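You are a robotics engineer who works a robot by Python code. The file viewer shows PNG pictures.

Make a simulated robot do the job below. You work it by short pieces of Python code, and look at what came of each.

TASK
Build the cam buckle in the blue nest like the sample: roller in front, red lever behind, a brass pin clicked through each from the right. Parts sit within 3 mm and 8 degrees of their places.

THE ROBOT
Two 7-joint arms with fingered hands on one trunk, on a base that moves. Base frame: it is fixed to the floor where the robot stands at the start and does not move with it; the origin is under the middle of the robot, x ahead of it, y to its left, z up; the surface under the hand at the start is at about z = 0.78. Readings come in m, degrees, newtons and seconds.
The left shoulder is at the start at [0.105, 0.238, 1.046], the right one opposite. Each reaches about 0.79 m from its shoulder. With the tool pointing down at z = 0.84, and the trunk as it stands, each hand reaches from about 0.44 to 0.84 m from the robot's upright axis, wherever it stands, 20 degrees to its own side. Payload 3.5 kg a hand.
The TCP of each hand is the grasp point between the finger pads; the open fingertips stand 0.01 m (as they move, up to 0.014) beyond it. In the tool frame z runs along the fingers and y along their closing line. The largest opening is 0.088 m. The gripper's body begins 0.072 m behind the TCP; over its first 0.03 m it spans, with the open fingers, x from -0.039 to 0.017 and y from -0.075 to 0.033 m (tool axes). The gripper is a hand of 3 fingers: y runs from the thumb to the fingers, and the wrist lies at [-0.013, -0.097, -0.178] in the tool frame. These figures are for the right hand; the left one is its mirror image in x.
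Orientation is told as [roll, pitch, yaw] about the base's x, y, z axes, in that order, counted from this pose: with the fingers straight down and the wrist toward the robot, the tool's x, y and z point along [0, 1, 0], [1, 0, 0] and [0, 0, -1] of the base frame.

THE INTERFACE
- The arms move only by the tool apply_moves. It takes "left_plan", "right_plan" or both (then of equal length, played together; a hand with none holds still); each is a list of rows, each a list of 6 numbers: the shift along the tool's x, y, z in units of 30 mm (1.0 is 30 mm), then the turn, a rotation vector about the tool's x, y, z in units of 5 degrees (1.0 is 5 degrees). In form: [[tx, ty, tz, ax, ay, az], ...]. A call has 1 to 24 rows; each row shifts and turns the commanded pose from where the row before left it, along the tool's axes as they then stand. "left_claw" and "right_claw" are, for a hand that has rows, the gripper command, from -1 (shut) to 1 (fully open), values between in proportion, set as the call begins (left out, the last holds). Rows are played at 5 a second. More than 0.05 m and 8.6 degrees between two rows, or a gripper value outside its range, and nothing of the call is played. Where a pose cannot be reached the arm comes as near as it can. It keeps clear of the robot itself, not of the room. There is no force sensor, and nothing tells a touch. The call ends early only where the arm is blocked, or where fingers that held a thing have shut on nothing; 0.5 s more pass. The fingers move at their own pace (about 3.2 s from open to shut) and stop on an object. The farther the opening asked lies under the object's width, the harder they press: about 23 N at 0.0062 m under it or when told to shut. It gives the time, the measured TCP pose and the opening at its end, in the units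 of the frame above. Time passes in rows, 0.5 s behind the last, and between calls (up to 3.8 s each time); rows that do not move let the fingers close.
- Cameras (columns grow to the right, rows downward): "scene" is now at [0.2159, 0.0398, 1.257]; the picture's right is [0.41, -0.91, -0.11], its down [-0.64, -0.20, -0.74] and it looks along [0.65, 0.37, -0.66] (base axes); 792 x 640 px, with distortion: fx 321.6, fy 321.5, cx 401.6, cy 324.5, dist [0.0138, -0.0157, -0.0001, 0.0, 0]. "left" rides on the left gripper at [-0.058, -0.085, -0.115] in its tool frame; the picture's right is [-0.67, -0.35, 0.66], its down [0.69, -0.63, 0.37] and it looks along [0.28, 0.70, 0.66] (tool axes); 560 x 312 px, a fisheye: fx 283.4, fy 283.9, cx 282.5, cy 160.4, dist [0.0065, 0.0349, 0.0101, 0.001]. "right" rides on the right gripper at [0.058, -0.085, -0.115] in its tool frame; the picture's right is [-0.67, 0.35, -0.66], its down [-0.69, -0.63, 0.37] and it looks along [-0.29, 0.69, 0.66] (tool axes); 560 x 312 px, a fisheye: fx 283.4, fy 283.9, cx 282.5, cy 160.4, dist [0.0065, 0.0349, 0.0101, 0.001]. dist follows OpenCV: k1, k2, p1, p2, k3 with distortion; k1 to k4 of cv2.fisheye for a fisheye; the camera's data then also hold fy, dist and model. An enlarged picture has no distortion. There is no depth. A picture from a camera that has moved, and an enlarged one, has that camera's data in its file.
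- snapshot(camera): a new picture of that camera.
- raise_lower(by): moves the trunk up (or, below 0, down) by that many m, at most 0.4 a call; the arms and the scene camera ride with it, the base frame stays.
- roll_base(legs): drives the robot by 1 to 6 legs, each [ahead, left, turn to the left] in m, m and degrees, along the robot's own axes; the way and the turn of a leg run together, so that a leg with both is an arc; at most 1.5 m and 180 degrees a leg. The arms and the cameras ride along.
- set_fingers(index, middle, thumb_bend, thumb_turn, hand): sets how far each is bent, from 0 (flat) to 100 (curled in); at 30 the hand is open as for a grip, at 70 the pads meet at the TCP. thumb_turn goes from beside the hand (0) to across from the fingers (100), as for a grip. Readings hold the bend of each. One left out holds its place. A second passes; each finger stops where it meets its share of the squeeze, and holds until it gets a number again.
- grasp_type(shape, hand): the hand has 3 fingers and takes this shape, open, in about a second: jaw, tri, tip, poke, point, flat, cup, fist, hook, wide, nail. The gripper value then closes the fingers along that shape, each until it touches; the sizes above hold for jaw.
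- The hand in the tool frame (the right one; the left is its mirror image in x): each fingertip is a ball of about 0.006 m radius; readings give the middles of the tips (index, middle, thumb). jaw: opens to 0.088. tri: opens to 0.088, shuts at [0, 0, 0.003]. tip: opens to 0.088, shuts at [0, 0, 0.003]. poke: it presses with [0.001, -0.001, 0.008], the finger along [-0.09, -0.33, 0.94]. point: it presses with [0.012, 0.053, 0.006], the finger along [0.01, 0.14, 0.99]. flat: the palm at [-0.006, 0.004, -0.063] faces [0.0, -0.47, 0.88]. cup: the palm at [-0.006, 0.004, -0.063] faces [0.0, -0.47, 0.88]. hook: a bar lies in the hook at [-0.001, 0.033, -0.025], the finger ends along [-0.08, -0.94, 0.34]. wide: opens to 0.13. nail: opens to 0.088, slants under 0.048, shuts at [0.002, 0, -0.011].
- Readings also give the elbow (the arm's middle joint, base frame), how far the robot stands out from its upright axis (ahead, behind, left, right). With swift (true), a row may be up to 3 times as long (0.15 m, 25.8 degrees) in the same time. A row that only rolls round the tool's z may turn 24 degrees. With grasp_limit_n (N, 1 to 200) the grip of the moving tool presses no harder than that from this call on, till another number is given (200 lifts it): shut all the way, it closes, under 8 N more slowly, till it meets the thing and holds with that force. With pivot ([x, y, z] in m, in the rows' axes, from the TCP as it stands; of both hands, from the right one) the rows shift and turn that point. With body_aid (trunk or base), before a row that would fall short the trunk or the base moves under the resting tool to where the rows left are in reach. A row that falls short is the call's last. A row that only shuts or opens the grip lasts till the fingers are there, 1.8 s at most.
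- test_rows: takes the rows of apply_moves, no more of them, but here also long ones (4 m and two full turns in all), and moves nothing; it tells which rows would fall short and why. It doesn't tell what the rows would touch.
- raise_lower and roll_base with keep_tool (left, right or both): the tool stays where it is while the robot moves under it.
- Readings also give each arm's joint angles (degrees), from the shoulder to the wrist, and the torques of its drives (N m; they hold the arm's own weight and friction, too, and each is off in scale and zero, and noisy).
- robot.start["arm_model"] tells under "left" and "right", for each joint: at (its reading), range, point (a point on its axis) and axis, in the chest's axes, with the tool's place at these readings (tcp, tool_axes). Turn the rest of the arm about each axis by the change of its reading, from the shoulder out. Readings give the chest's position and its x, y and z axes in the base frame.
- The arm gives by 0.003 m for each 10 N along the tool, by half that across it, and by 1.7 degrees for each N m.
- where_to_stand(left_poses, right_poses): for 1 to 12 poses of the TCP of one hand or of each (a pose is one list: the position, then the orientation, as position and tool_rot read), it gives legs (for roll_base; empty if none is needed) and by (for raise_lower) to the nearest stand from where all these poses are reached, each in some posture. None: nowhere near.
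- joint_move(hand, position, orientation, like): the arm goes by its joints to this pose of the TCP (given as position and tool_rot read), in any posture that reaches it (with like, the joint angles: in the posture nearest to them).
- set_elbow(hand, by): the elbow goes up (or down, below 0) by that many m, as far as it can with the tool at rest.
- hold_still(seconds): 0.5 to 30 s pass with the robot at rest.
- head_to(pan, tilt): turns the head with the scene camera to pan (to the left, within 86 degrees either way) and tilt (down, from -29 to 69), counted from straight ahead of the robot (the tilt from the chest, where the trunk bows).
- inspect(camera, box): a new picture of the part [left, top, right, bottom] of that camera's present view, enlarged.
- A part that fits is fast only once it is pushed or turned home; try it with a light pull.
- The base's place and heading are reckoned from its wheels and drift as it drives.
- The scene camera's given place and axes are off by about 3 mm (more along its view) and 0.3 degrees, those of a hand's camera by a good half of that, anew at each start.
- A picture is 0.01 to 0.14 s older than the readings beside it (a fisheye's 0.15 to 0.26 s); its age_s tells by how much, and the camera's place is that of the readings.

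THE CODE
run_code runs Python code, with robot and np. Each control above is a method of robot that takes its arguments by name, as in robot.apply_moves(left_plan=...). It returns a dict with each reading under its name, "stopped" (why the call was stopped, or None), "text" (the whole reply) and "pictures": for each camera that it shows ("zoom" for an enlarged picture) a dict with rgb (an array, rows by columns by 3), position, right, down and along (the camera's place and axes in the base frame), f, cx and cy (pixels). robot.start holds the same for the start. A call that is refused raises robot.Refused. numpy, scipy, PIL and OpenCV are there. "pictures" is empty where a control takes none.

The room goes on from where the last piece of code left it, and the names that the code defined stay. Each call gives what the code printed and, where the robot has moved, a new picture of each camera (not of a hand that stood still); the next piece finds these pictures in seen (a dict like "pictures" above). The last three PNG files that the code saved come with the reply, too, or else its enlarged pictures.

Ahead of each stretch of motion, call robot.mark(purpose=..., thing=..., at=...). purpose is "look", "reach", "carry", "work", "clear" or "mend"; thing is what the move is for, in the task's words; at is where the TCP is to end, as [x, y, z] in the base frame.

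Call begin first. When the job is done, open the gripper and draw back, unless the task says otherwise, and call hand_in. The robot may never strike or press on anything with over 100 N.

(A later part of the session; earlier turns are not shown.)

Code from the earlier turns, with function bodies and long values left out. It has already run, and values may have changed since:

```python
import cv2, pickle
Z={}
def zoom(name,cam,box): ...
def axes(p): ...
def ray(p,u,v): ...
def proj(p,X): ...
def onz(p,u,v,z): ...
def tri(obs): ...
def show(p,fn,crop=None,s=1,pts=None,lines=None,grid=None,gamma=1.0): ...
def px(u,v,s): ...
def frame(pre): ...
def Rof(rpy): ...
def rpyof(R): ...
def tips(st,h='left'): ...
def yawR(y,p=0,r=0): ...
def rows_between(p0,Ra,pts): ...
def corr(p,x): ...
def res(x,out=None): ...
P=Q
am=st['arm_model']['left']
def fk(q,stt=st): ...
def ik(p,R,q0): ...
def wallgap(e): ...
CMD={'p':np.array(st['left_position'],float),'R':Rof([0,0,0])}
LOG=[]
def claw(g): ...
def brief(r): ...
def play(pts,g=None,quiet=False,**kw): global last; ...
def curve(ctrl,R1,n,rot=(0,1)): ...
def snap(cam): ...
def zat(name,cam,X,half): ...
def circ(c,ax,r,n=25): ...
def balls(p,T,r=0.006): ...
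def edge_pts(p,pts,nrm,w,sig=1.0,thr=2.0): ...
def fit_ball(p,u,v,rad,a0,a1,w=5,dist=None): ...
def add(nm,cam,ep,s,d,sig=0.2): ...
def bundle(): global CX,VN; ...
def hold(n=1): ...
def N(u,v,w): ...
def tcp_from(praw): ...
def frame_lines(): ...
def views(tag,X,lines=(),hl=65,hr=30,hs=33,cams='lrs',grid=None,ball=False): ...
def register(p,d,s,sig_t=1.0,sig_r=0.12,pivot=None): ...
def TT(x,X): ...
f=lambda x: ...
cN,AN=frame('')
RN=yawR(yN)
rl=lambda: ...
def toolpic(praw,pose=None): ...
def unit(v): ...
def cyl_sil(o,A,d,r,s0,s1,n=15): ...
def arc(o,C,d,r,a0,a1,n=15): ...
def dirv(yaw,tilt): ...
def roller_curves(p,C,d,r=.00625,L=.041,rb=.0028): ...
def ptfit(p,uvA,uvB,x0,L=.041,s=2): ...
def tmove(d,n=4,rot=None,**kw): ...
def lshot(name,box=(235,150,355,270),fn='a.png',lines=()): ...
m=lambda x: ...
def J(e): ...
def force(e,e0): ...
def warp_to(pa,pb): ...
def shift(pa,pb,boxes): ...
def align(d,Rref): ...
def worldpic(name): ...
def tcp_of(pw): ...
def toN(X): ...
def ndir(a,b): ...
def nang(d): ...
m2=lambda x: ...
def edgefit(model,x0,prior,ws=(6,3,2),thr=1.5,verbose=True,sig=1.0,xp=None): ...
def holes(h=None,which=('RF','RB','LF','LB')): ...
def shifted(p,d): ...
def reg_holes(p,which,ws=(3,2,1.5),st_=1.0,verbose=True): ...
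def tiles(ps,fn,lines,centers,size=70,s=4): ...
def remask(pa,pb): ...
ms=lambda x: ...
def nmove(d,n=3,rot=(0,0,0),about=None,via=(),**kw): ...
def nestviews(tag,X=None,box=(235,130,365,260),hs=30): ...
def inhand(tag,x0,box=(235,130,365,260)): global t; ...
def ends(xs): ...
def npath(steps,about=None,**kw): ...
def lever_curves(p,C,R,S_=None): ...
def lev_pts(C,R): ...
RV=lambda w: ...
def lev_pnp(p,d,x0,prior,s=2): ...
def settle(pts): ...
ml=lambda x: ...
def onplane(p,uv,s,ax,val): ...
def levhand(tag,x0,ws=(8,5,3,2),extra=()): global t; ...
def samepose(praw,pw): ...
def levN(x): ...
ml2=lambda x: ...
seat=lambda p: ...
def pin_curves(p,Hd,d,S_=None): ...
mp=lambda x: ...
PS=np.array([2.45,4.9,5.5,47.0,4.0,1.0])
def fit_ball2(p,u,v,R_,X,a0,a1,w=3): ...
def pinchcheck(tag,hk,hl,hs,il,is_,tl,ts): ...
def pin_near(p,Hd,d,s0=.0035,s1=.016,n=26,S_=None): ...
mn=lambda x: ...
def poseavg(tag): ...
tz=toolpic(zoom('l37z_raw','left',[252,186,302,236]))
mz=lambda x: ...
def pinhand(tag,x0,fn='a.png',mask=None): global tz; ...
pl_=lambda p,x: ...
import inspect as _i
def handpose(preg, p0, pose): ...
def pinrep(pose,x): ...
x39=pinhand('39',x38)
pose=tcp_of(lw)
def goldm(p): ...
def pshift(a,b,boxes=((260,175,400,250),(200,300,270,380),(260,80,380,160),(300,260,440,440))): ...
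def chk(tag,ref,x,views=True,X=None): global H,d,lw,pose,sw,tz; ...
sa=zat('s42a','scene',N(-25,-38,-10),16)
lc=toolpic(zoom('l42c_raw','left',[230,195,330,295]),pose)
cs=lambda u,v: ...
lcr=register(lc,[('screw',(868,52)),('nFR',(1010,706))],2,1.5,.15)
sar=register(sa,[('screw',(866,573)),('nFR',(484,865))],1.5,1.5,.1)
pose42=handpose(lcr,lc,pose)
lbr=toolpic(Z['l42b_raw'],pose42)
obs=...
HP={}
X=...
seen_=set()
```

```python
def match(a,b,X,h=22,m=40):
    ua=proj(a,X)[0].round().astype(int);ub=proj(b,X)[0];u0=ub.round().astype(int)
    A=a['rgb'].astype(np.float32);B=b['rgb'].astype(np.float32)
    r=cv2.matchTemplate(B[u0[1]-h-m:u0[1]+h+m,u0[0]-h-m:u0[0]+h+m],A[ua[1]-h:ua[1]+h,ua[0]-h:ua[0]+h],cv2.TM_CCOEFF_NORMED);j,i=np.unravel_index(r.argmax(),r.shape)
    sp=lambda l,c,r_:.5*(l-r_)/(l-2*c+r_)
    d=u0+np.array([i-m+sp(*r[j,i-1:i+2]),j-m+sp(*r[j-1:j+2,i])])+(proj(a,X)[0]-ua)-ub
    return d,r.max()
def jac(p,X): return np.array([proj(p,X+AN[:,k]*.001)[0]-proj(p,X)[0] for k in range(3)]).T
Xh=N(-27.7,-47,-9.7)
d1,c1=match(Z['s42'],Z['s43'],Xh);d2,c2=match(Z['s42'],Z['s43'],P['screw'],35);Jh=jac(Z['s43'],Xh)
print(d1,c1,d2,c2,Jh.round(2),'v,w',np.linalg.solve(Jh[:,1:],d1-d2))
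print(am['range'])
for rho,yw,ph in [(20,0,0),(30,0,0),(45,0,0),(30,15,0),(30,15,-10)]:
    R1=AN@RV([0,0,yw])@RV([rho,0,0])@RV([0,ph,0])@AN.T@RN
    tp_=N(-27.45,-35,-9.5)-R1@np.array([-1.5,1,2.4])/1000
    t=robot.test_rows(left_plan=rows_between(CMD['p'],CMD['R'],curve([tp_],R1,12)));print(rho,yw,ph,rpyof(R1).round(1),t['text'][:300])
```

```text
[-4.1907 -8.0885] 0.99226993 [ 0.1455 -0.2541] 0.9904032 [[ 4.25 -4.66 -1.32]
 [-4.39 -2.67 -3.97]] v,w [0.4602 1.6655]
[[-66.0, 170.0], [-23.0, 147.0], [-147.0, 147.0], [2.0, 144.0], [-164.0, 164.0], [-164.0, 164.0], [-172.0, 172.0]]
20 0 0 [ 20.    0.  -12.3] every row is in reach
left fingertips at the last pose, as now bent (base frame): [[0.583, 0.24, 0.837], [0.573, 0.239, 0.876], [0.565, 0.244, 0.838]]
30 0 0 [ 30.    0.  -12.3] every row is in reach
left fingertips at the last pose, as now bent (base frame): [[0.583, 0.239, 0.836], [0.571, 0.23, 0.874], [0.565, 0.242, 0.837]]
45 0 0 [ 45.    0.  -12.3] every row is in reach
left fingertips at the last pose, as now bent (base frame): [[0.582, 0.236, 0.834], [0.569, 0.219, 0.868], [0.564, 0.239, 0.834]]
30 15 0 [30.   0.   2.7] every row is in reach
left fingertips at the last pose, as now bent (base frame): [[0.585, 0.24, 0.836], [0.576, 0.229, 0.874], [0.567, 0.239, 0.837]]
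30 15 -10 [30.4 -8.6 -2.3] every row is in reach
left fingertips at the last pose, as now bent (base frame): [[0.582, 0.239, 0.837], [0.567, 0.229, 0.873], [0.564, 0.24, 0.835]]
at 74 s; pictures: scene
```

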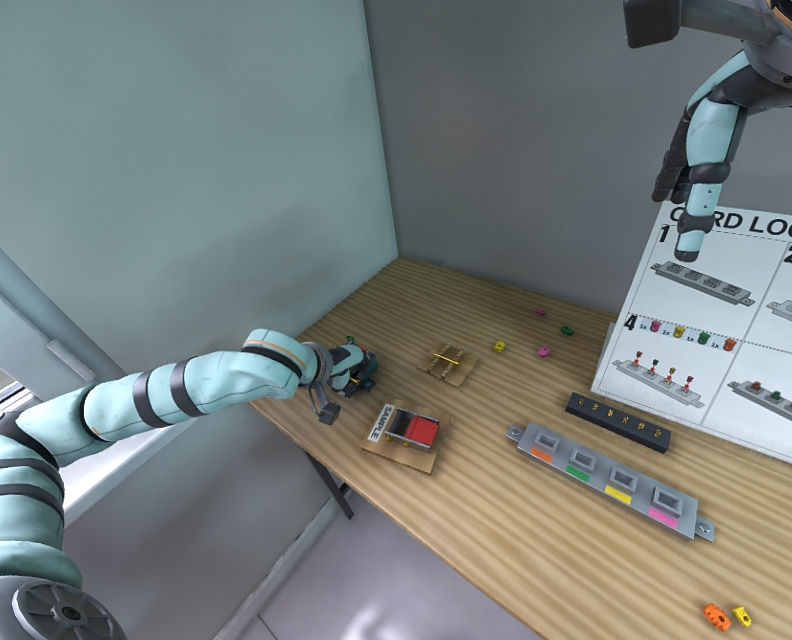

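```python
BALL=np.array([-1.5,1,2.4])
tgt=N(-27.3,-59,-9.3)-CMD['R']@BALL/1000;dd=AN.T@(tgt-CMD['p'])*1000;print(dd)
robot.mark(purpose='reach',thing='brass pin',at=[float(a) for a in tgt])
npath([(0,-.8,0),(0,-1.2,0),(0,-1.5,0),(0,-3.5,2),tuple(dd*[.5,.5,.5]),tuple(dd*.85),tuple(dd)],g=.019)
last=robot.grasp_type(shape='poke',hand='left');brief(last)
lw,sw=nestviews('44',N(-20,-30,0),box=(200,110,380,290),hs=30);pose=tcp_of(lw)
pinl=lambda p,v,u=-27.45:pin_curves(p,N(u,v,-9.5),ndir(0,0))
bl=lambda p:balls(p,pose[0]+np.array(last['left_fingertips'])@pose[1].T)
show(lw,'b.png',s=2,gamma=.7,lines=frame_lines()+pinl(lw,-42)+bl(lw))
show(sw,'c.png',s=1.5,gamma=.7,lines=frame_lines()+pinl(sw,-42)+bl(sw))
```

```text
[ -3.4095 -19.6225  14.3139]
stopped None t 76.8 pos [0.5727, 0.2265, 0.8282] rot [5.8, -5.2, -9.3] gap 0.0194 bend [71.0, 93.0, 50.0, 100.0]
 cmd [0.5725 0.225  0.8285] [ 5.72 -5.21 -9.35] err mm [ 0.2  1.5 -0.3]
 tips [[-0.0027, 0.015, -0.0096], [0.0072, -0.0027, -0.0403], [-0.002, -0.0159, -0.0119]] elbow [0.2776, 0.4623, 0.9803] wall 0.102
 q [29.0, 77.9, -17.6, 136.1, 66.9, -84.5, 75.0] tau [4.83, 8.28, 7.13, 0.86, -0.36, 0.23, 0.0] chest [0.1478, -0.0594, 1.0522] base [0.0954, -0.0611, 0.0]
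stopped None t 78.4 pos [0.5726, 0.2266, 0.8281] rot [5.8, -5.2, -9.3] gap 0.0 bend [70.0, 90.0, 100.0, 93.0]
 cmd [0.5725 0.225  0.8285] [ 5.72 -5.21 -9.35] err mm [ 0.1  1.6 -0.4]
 tips [[-0.0009, 0.0024, 0.0026], [0.0082, -0.0026, -0.0358], [-0.0089, 0.0005, -0.0325]] elbow [0.2776, 0.4623, 0.9803] wall 0.102
 q [29.0, 77.9, -17.6, 136.0, 66.9, -84.4, 75.0] tau [5.31, 8.16, 6.83, 0.74, -0.33, 0.14, 0.03] chest [0.1477, -0.0593, 1.0522] base [0.0954, -0.061, 0.0]
at 78 s; pictures: scene, left, b.png, c.png
```

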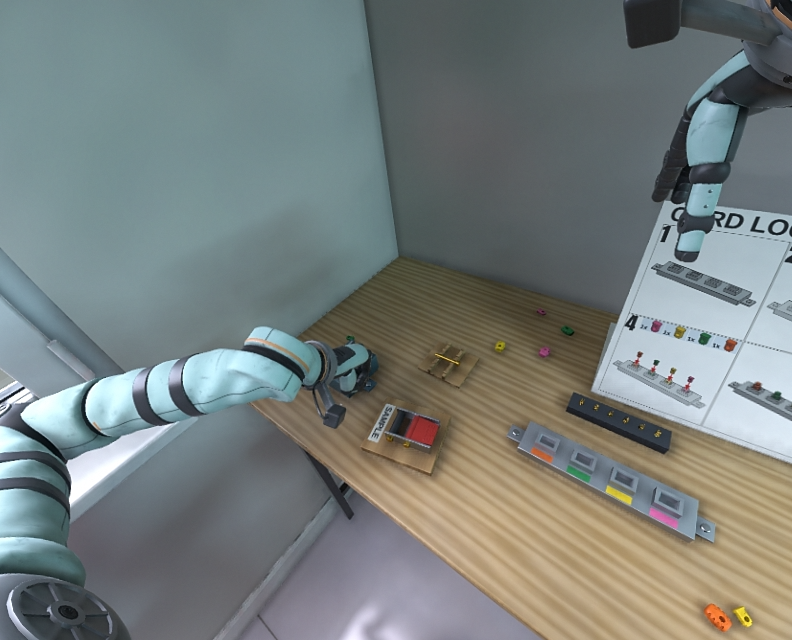

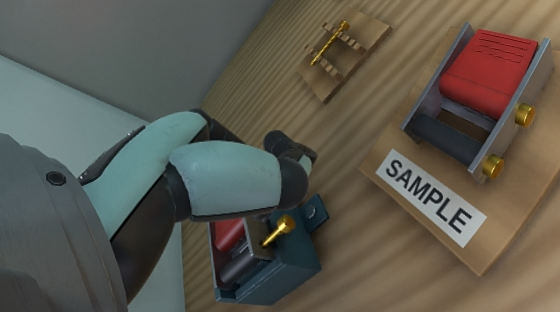

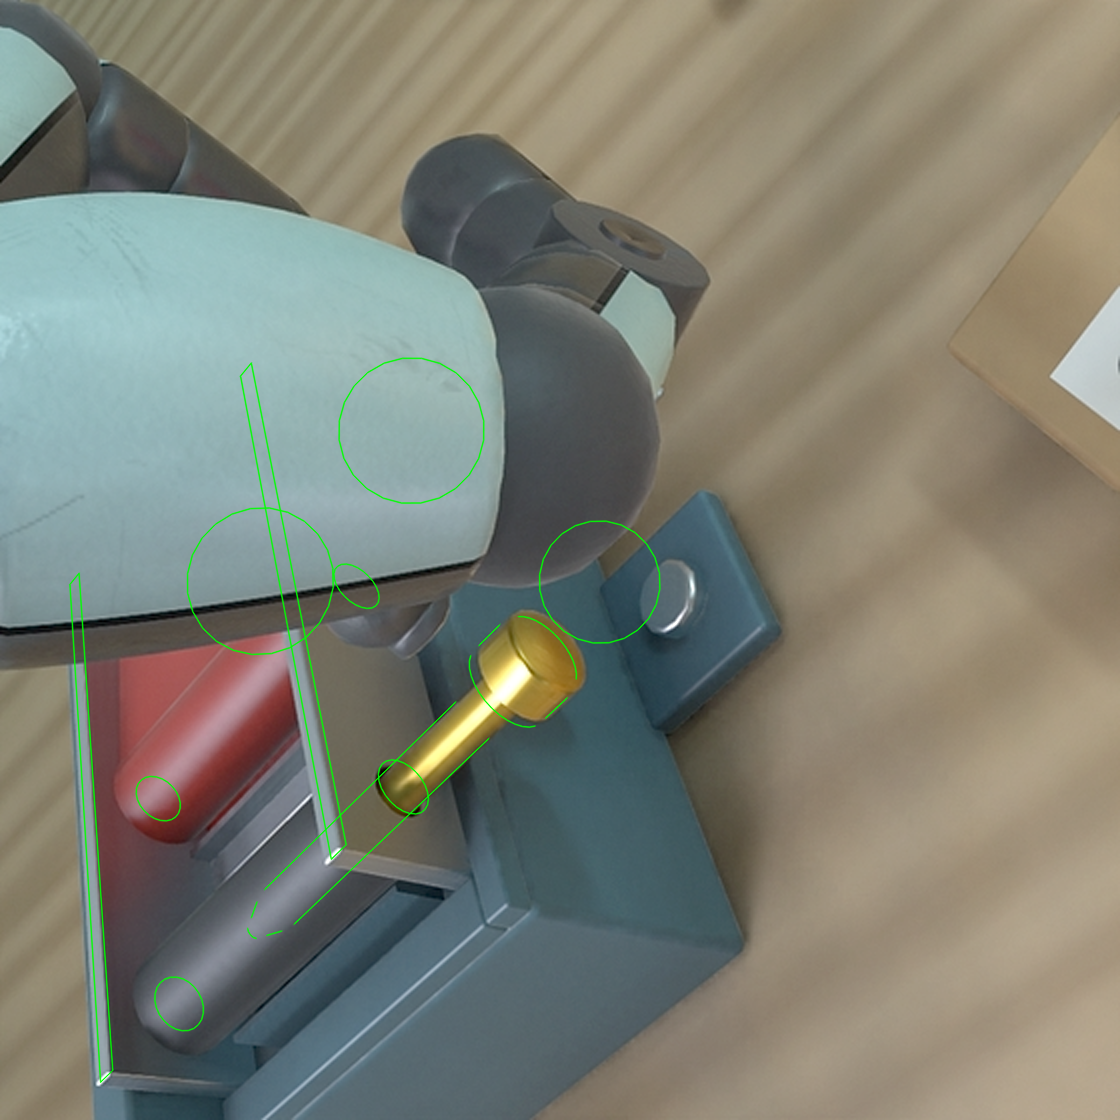

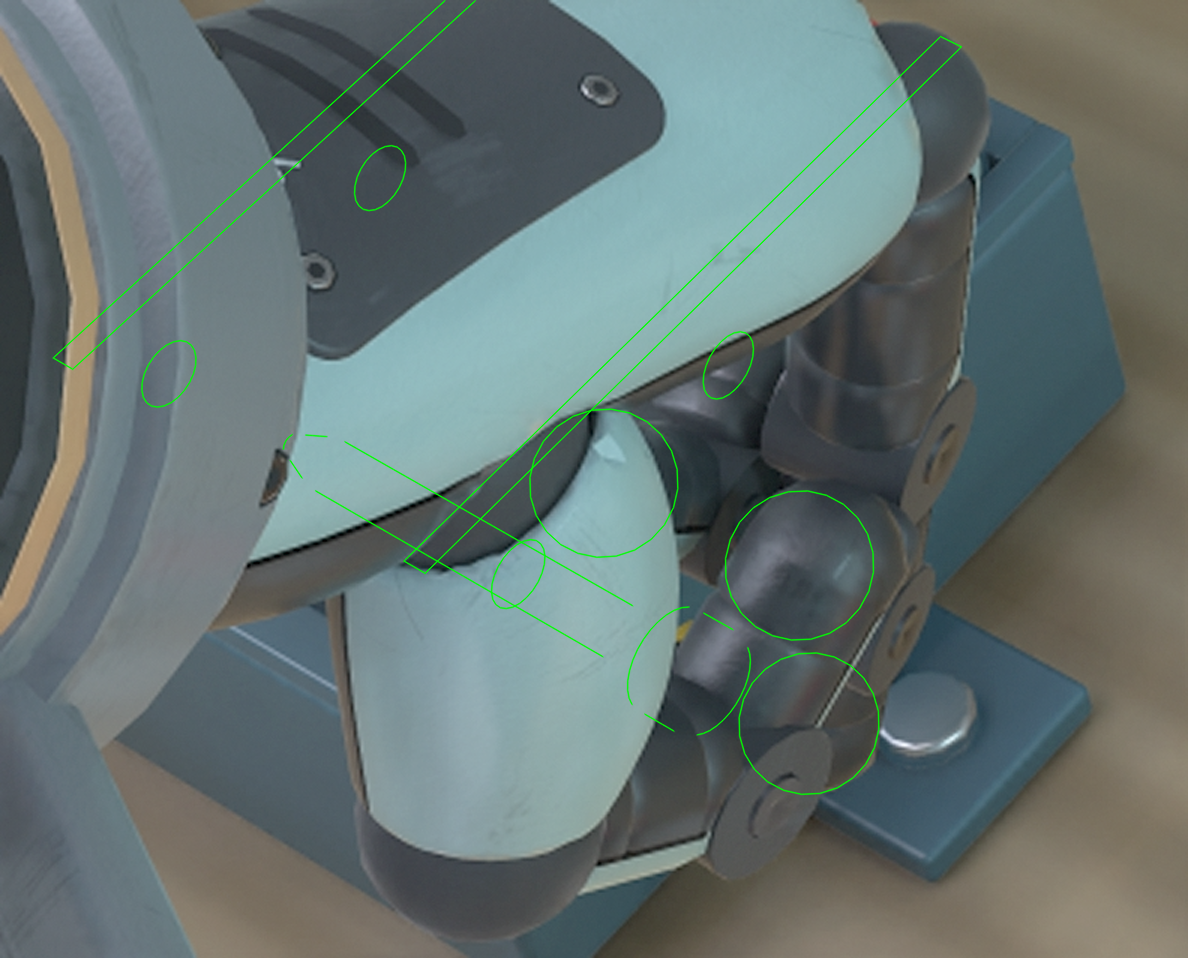

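```python
la=toolpic(zoom('l44a_raw','left',[240,200,305,265]),pose)
show(la,'a.png',s=2,gamma=.55)
lb=toolpic(zoom('l44b_raw','left',[208,205,298,295]),pose)
show(lb,'b.png',s=2,gamma=.55,lines=frame_lines()+pinl(lb,-43)+seat(lb))
sa=zat('s44a','scene',N(-25,-52,-10),16)
show(sa,'c.png',s=1.5,gamma=.55,lines=bl(sa)[:1],pts=[P['screw'],P['nFR']])
print(toN(pose[0]+pose[1]@np.array(last['left_fingertips'])[0]),toN(CMD['p']+CMD['R']@BALL/1000))
```

```text
[-26.1173 -57.5385  -9.3718] [-27.3 -59.   -9.3]
at 78 s; pictures: a.png, b.png, c.png
```

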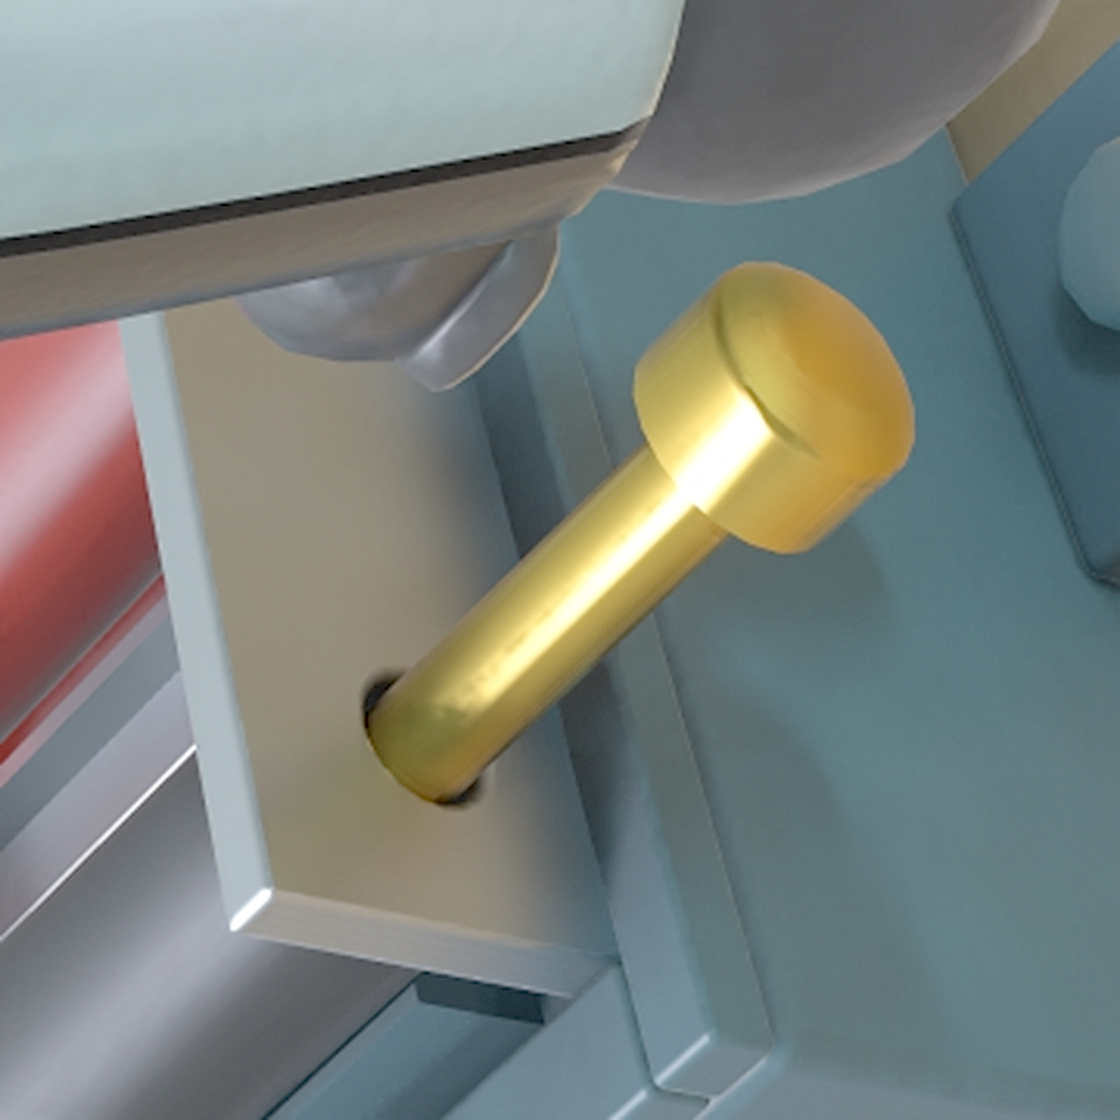

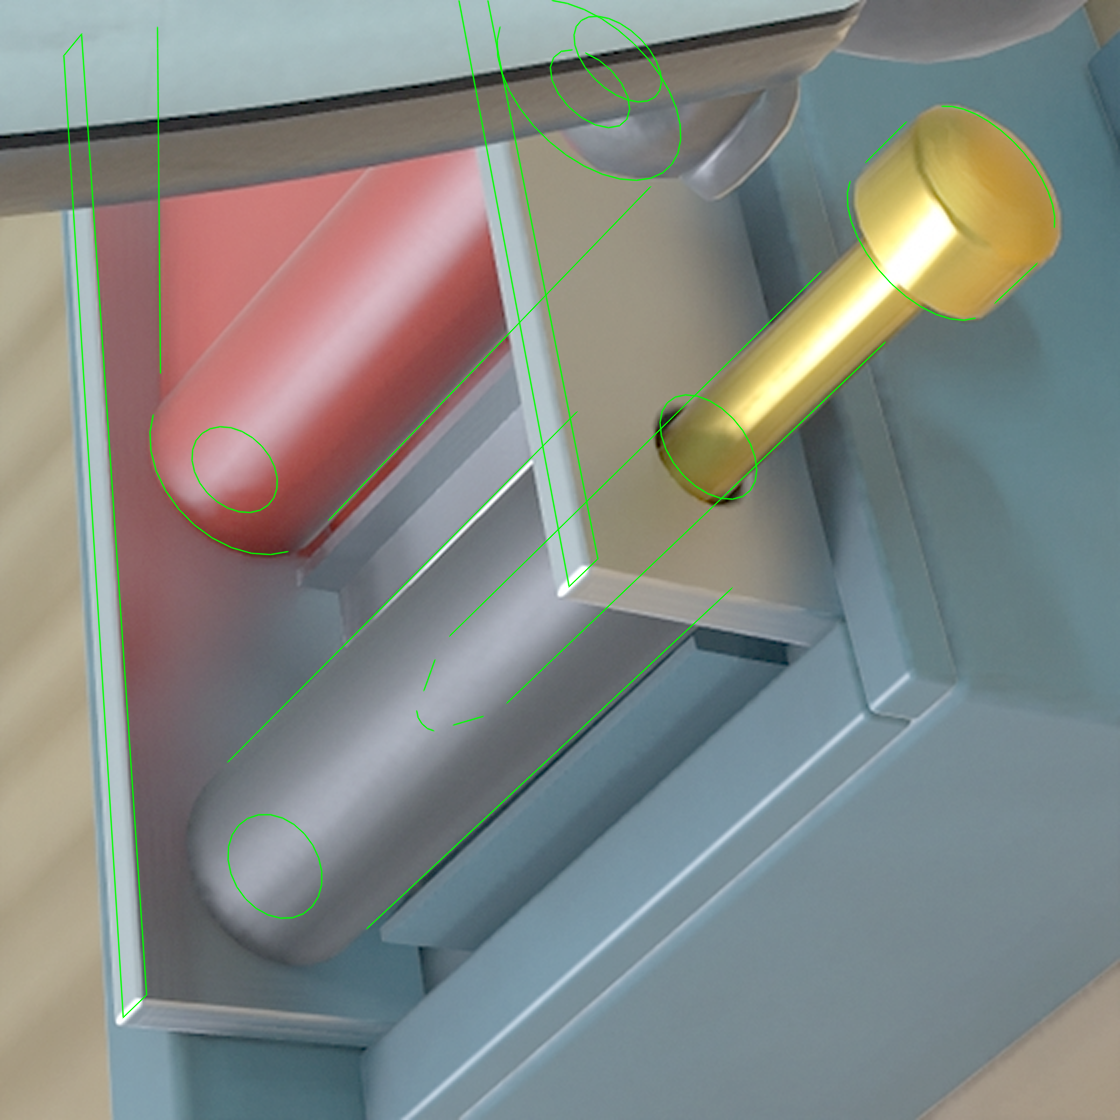

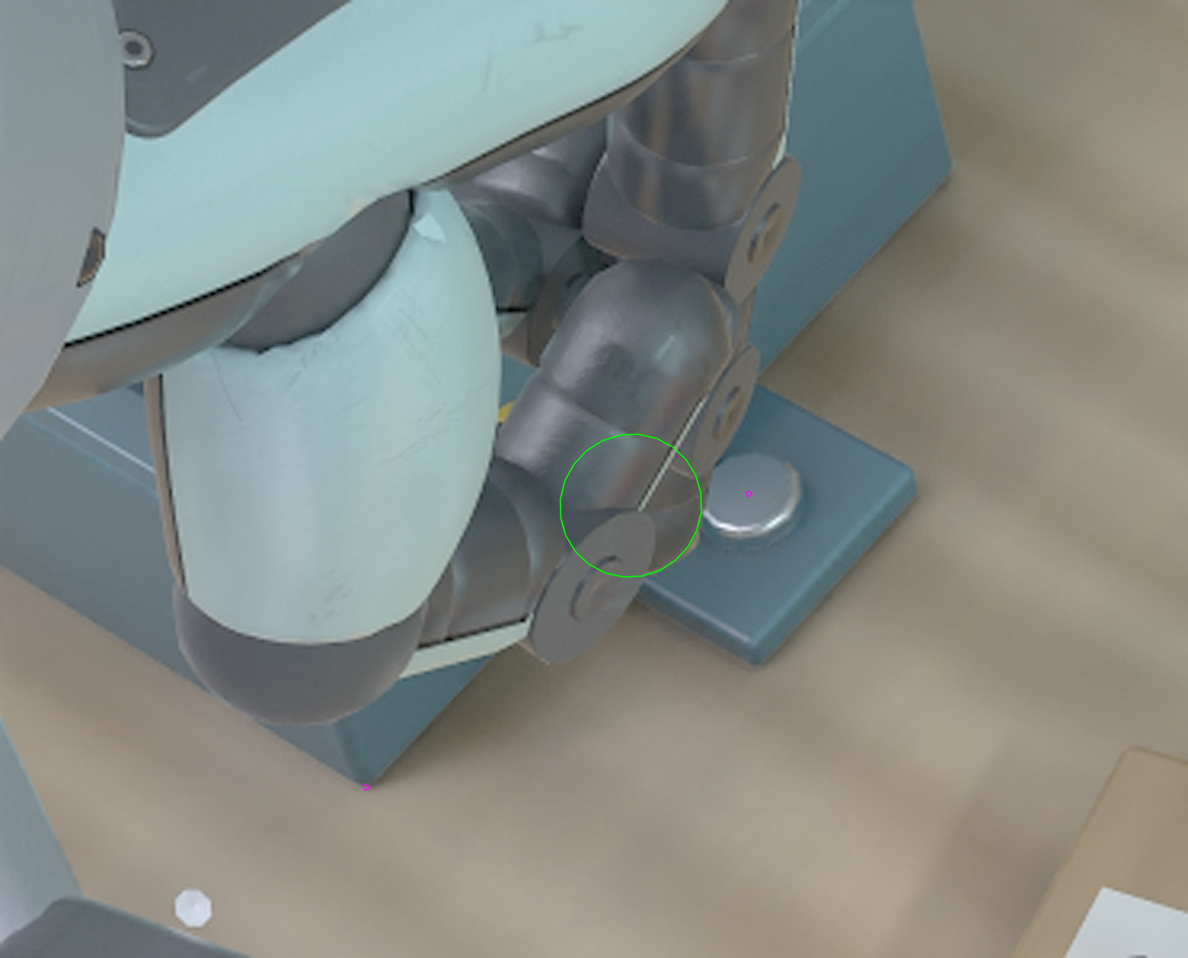

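```python
e0=last
robot.mark(purpose='work',thing='brass pin',at=[float(a) for a in CMD['p']+AN@np.array([-.7,28,0])/1000])
def pchk(tag,v,u=-27.45,box=(225,160,325,260)):
    global lw,pose,sw
    print('F',(AN.T@force(last,e0)[:3]).round(1),'cmd ball',toN(CMD['p']+CMD['R']@BALL/1000).round(1),'tip',last['left_fingertips'][0])
    lw,sw=nestviews(tag,N(-15,-20,0),box=box,hs=30);pose=tcp_of(lw)
    show(lw,'b.png',s=2,gamma=.6,lines=frame_lines()+pinl(lw,v,u)+bl(lw)[:1])
npath([(-.5,2.5,0),(-.7,4.5,0),(-.7,6.3,0),(-.7,8,0),(-.7,8,0)],grasp_limit_n=40)
pchk('45',-42)
```

```text
stopped None t 79.9 pos [0.5726, 0.2313, 0.8283] rot [5.5, -5.3, -9.3] gap 0.0 bend [72.0, 93.0, 100.0, 100.0]
 cmd [0.5735 0.2329 0.8285] [ 5.72 -5.21 -9.35] err mm [-0.9 -1.6 -0.2]
 tips [[-0.0023, -0.0023, 0.0023], [0.0082, -0.0031, -0.0393], [-0.0057, -0.0028, -0.0353]] elbow [0.2736, 0.4635, 0.9823] wall 0.102
 q [27.4, 78.9, -16.3, 135.4, 66.8, -82.1, 73.4] tau [4.95, 9.61, 7.48, -1.6, -1.35, -0.84, -0.17] chest [0.1479, -0.0603, 1.0523] base [0.0954, -0.0611, 0.0]
F [ 2.3  6.1 -0.7] cmd ball [-28.  -51.   -9.3] tip [-0.0023, -0.0023, 0.0023]
at 80 s; pictures: scene, left, b.png
```

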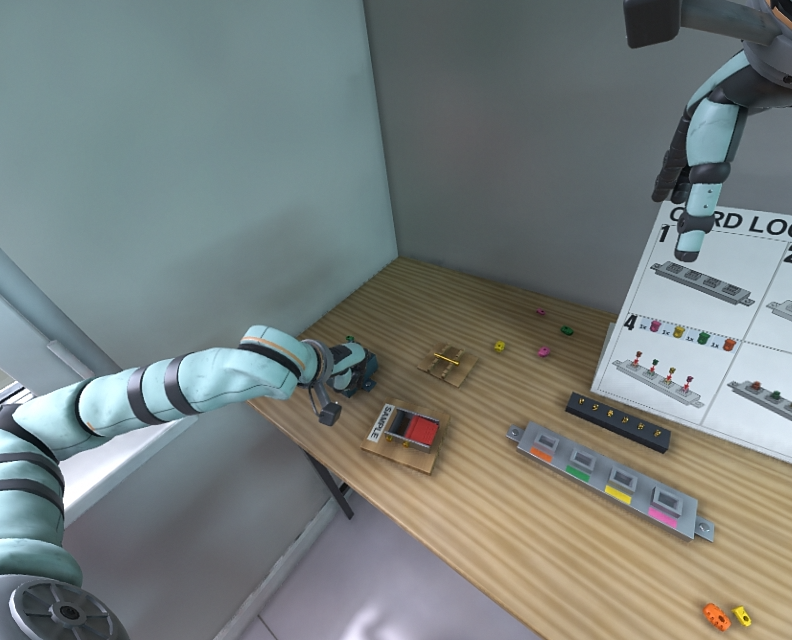

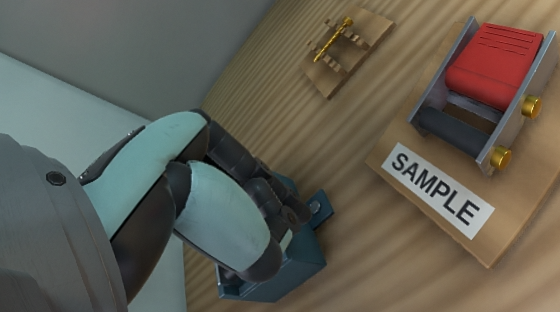

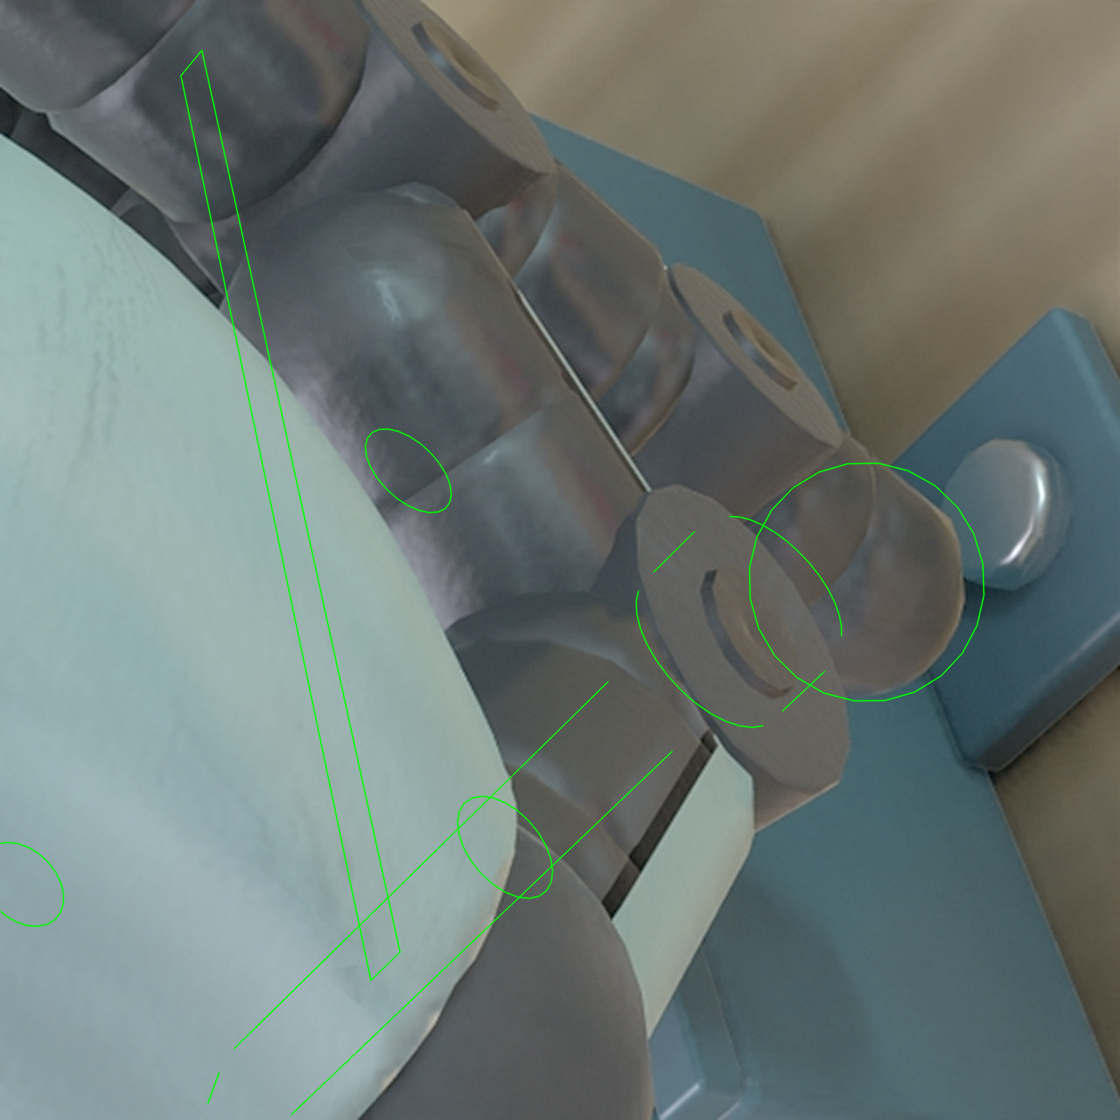

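```python
sa=zat('s45a','scene',N(-25,-42,-10),16)
show(sa,'c.png',s=1.5,gamma=.55,lines=bl(sa)[:1]+pinl(sa,-43.3),pts=[P['screw'],P['nFR']])
p=robot.snapshot(camera='right')['pictures']['right'];show(p,'a.png',s=2,gamma=.8)
print(p['position'],p['along'],p['right'],p['down'],axes(p).T@unit(N(-27,-40,-9)-p['position']))
print(toN(pose[0]+pose[1]@np.array(last['left_fingertips'])[0]))
```

```text
[ 0.5233 -0.0458  1.2477] [ 0.6933 -0.2844 -0.6621] [ 0.3516 -0.6686  0.6553] [-0.629  -0.6871 -0.3635] [-0.8756 -0.1537  0.4578]
[-31.3646 -52.9352  -9.687 ]
at 80 s; pictures: c.png, a.png
```

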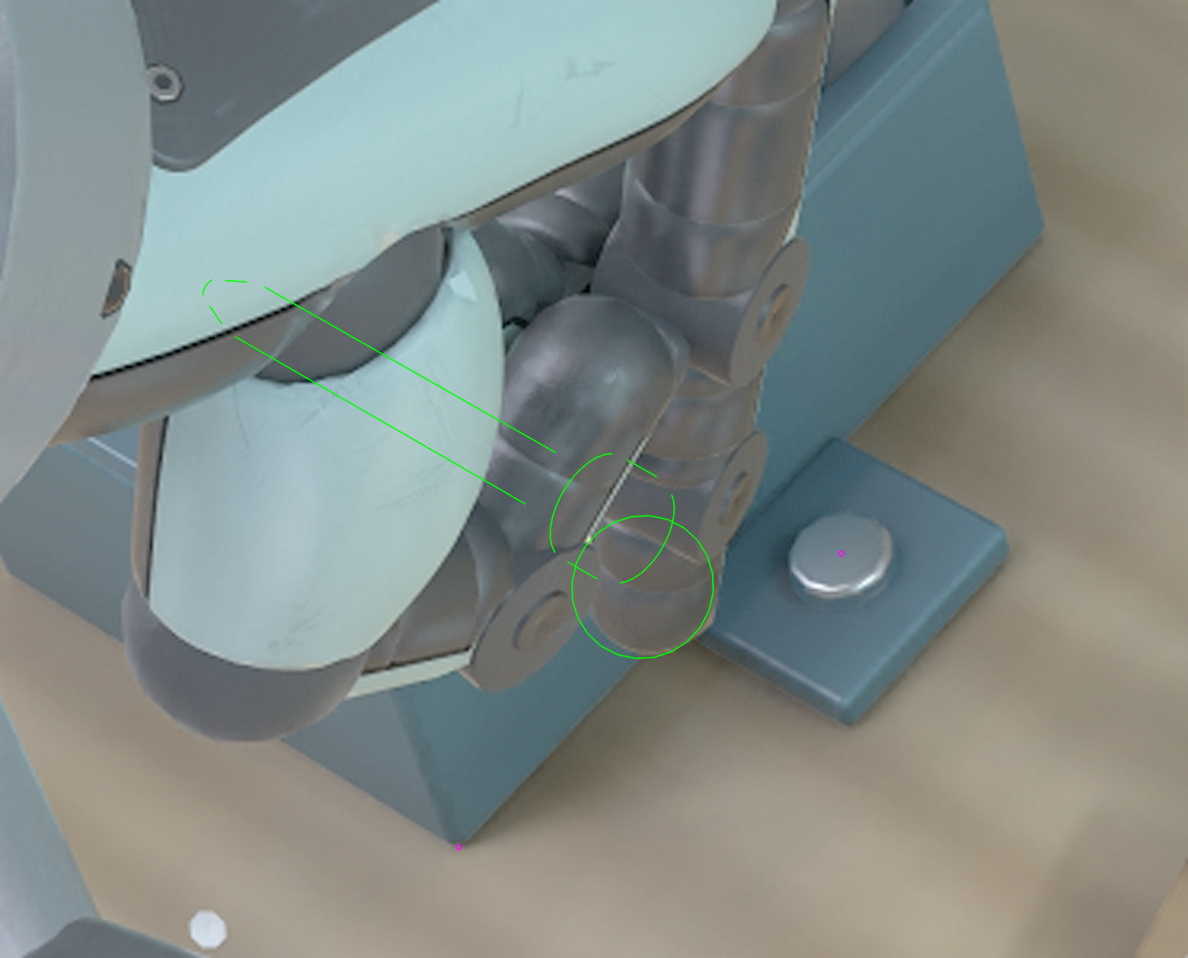

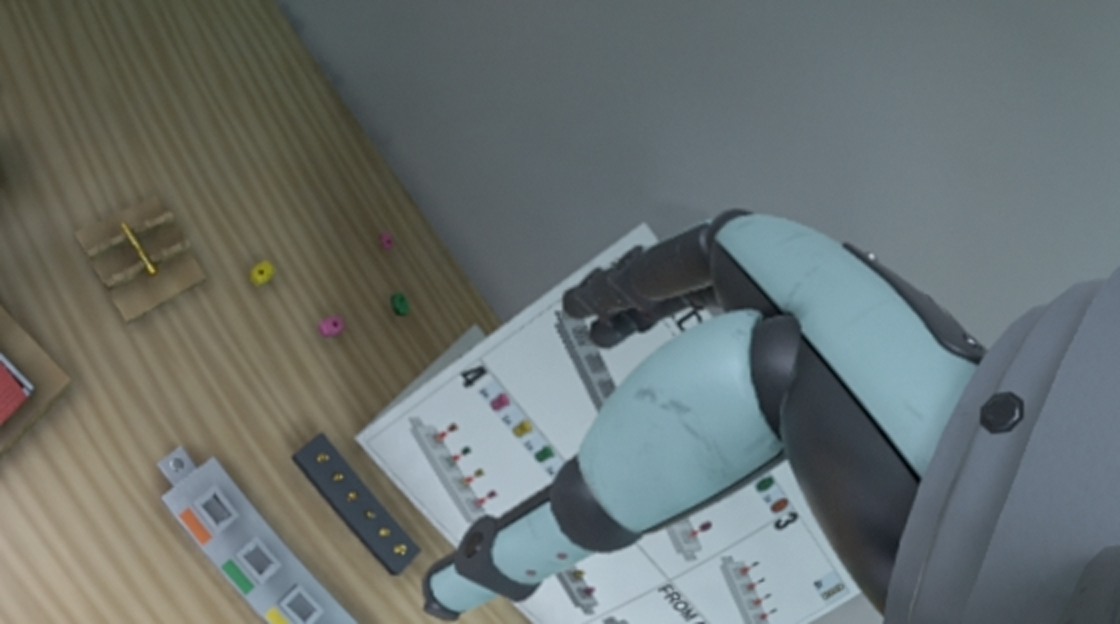

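```python
BALL=np.array([-1.8,-2.0,2.4])
print(toN(CMD['p']+CMD['R']@BALL/1000))
npath([(0,-3,0),(1,-4.5,0),(3.3,-4.5,0)])
last=robot.set_fingers(thumb_turn=25,hand='left');brief(last);e0=last
npath([(0,2,0),(0,4,0),(0,6,0),(0,7.5,0),(0,7.5,0)])
pchk('46',-42,box=(208,170,328,290))
```

```text
[-30.9659 -51.4498  -9.6022]
stopped None t 81.1 pos [0.5743, 0.2286, 0.8289] rot [5.6, -5.3, -9.2] gap 0.0 bend [68.0, 93.0, 100.0, 100.0]
 cmd [0.5758 0.2278 0.8285] [ 5.72 -5.21 -9.35] err mm [-1.5  0.8  0.4]
 tips [[-0.0005, 0.0029, 0.0038], [0.0082, -0.0031, -0.0393], [-0.0046, -0.0024, -0.0352]] elbow [0.277, 0.461, 0.9776] wall 0.103
 q [29.0, 78.0, -17.5, 135.2, 67.0, -83.6, 74.0] tau [5.05, 7.72, 7.05, 0.47, -0.54, 0.15, 0.0] chest [0.1489, -0.0594, 1.0523] base [0.0954, -0.061, 0.0]
stopped None t 82.4 pos [0.5743, 0.2286, 0.8288] rot [5.6, -5.3, -9.2] gap 0.0301 bend [71.0, 93.0, 100.0, 66.0]
 cmd [0.5758 0.2278 0.8285] [ 5.72 -5.21 -9.35] err mm [-1.5  0.8  0.3]
 tips [[-0.0012, 0.0031, 0.0025], [0.0082, -0.0031, -0.0393], [-0.0219, -0.0025, -0.037]] elbow [0.277, 0.461, 0.9776] wall 0.103
 q [29.0, 78.0, -17.4, 135.2, 66.9, -83.6, 74.0] tau [5.35, 8.04, 7.03, 0.74, -0.4, 0.18, 0.02] chest [0.1489, -0.0594, 1.0523] base [0.0954, -0.0611, 0.0]
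stopped None t 83.7 pos [0.5771, 0.2313, 0.8283] rot [5.5, -5.3, -9.4] gap 0.046 bend [71.0, 93.0, 100.0, 27.0]
 cmd [0.5774 0.2352 0.8285] [ 5.72 -5.21 -9.35] err mm [-0.3 -3.9 -0.2]
 tips [[-0.0023, 0.0005, 0.0025], [0.0082, -0.0031, -0.0393], [-0.0352, 0.0005, -0.0478]] elbow [0.2765, 0.4664, 0.9828] wall 0.098
 q [27.8, 78.8, -16.4, 134.5, 67.1, -81.6, 72.5] tau [4.63, 10.1, 7.45, -2.39, -1.59, -1.03, -0.17] chest [0.1483, -0.0605, 1.0534] base [0.0954, -0.0612, 0.0]
F [ 3.3  7.4 -2.1] cmd ball [-27.7 -48.4  -9.6] tip [-0.0023, 0.0005, 0.0025]
at 84 s; pictures: scene, left, b.png
```

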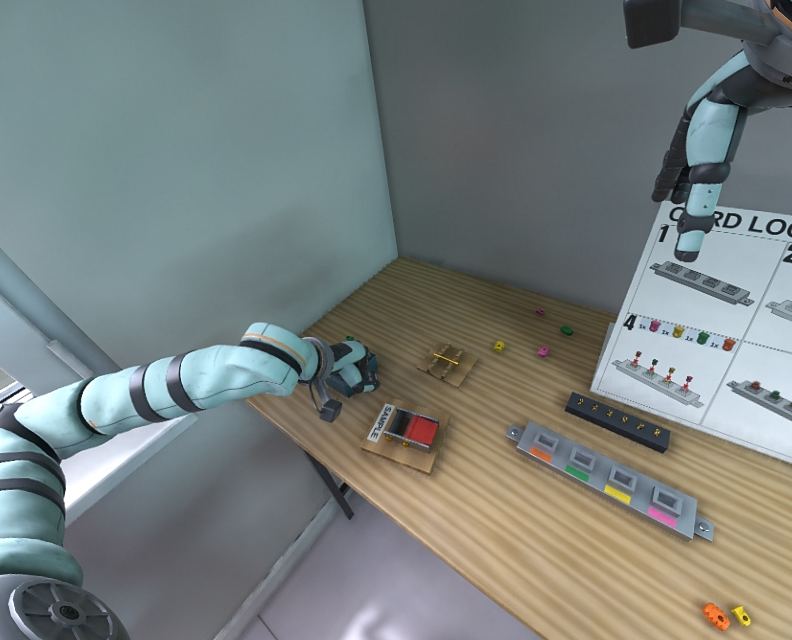

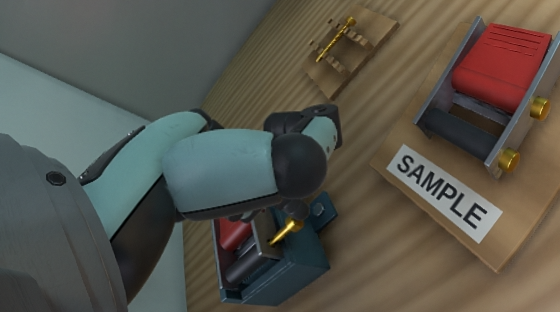

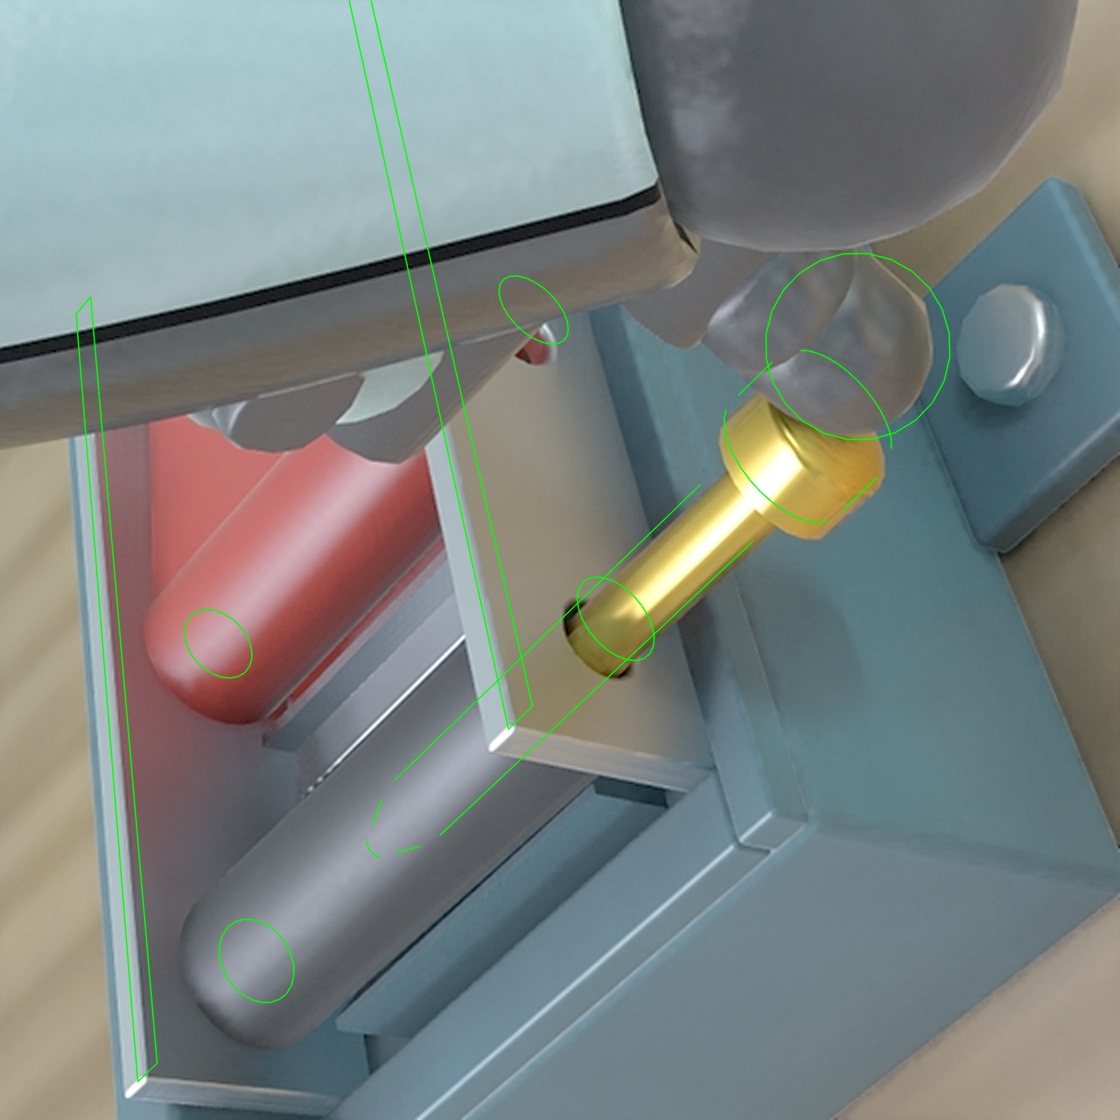

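```python
def spot(p,X,r=22):
    u,v=proj(p,X)[0].round().astype(int);a=p['rgb'].astype(float).min(2)
    x0,y0=max(u-r,0),max(v-r,0);w=a[y0:v+r,x0:u+r];w=np.clip(w-(w.max()*.8),0,None);yy,xx=np.mgrid[:w.shape[0],:w.shape[1]]
    return (x0+(w*xx).sum()/w.sum(),y0+(w*yy).sum()/w.sum())
def depth(p,v0,u=-27.45,fn='b.png'):
    A,B=N(-36.1,-22.5,-.1),N(-36.1,22.5,-.1)
    q=register(p,[(A,spot(p,A)),(B,spot(p,B))],1,1.0,.2)
    def mod(x):
        d=ndir(x[1],x[2]);Hd=N(u,-23.8,-9.5)-d*x[0]/1000;o=q['position'];rs,rh,lh=PS[:3]/1000
        return [(q,cyl_sil(o,Hd,d,rh,-lh+.0012,-.0008,6)+[arc(o,Hd,d,rh,-85,85,24)])]
    x=edgefit(mod,[v0,0,0],np.array([2,2,1]),ws=(12,7,4),thr=.8,sig=1.5)
    show(q,fn,s=2,gamma=.6,lines=frame_lines()+mod(x)[0][1]+seat(q)[-2:]);return x,q
x,q=depth(lb,20,fn='a.png');x,q=depth(lw,19)
```

```text
reg [ 0.61 -0.59 -0.38 -0.   -0.    0.02] res mm [ 0.08 -0.05 -0.06  0.03]
fit [20.148 -0.206  1.251] sd [0.32 0.73 0.83] n [(36, 36)] med px 0.26
reg [ 1.21 -1.45 -0.77  0.02 -0.    0.02] res mm [ 0.15 -0.1  -0.11  0.07]
fit [18.975  0.362  1.235] sd [0.38 0.9  1.07] n [(35, 36)] med px 0.3
at 84 s; pictures: a.png, b.png
```

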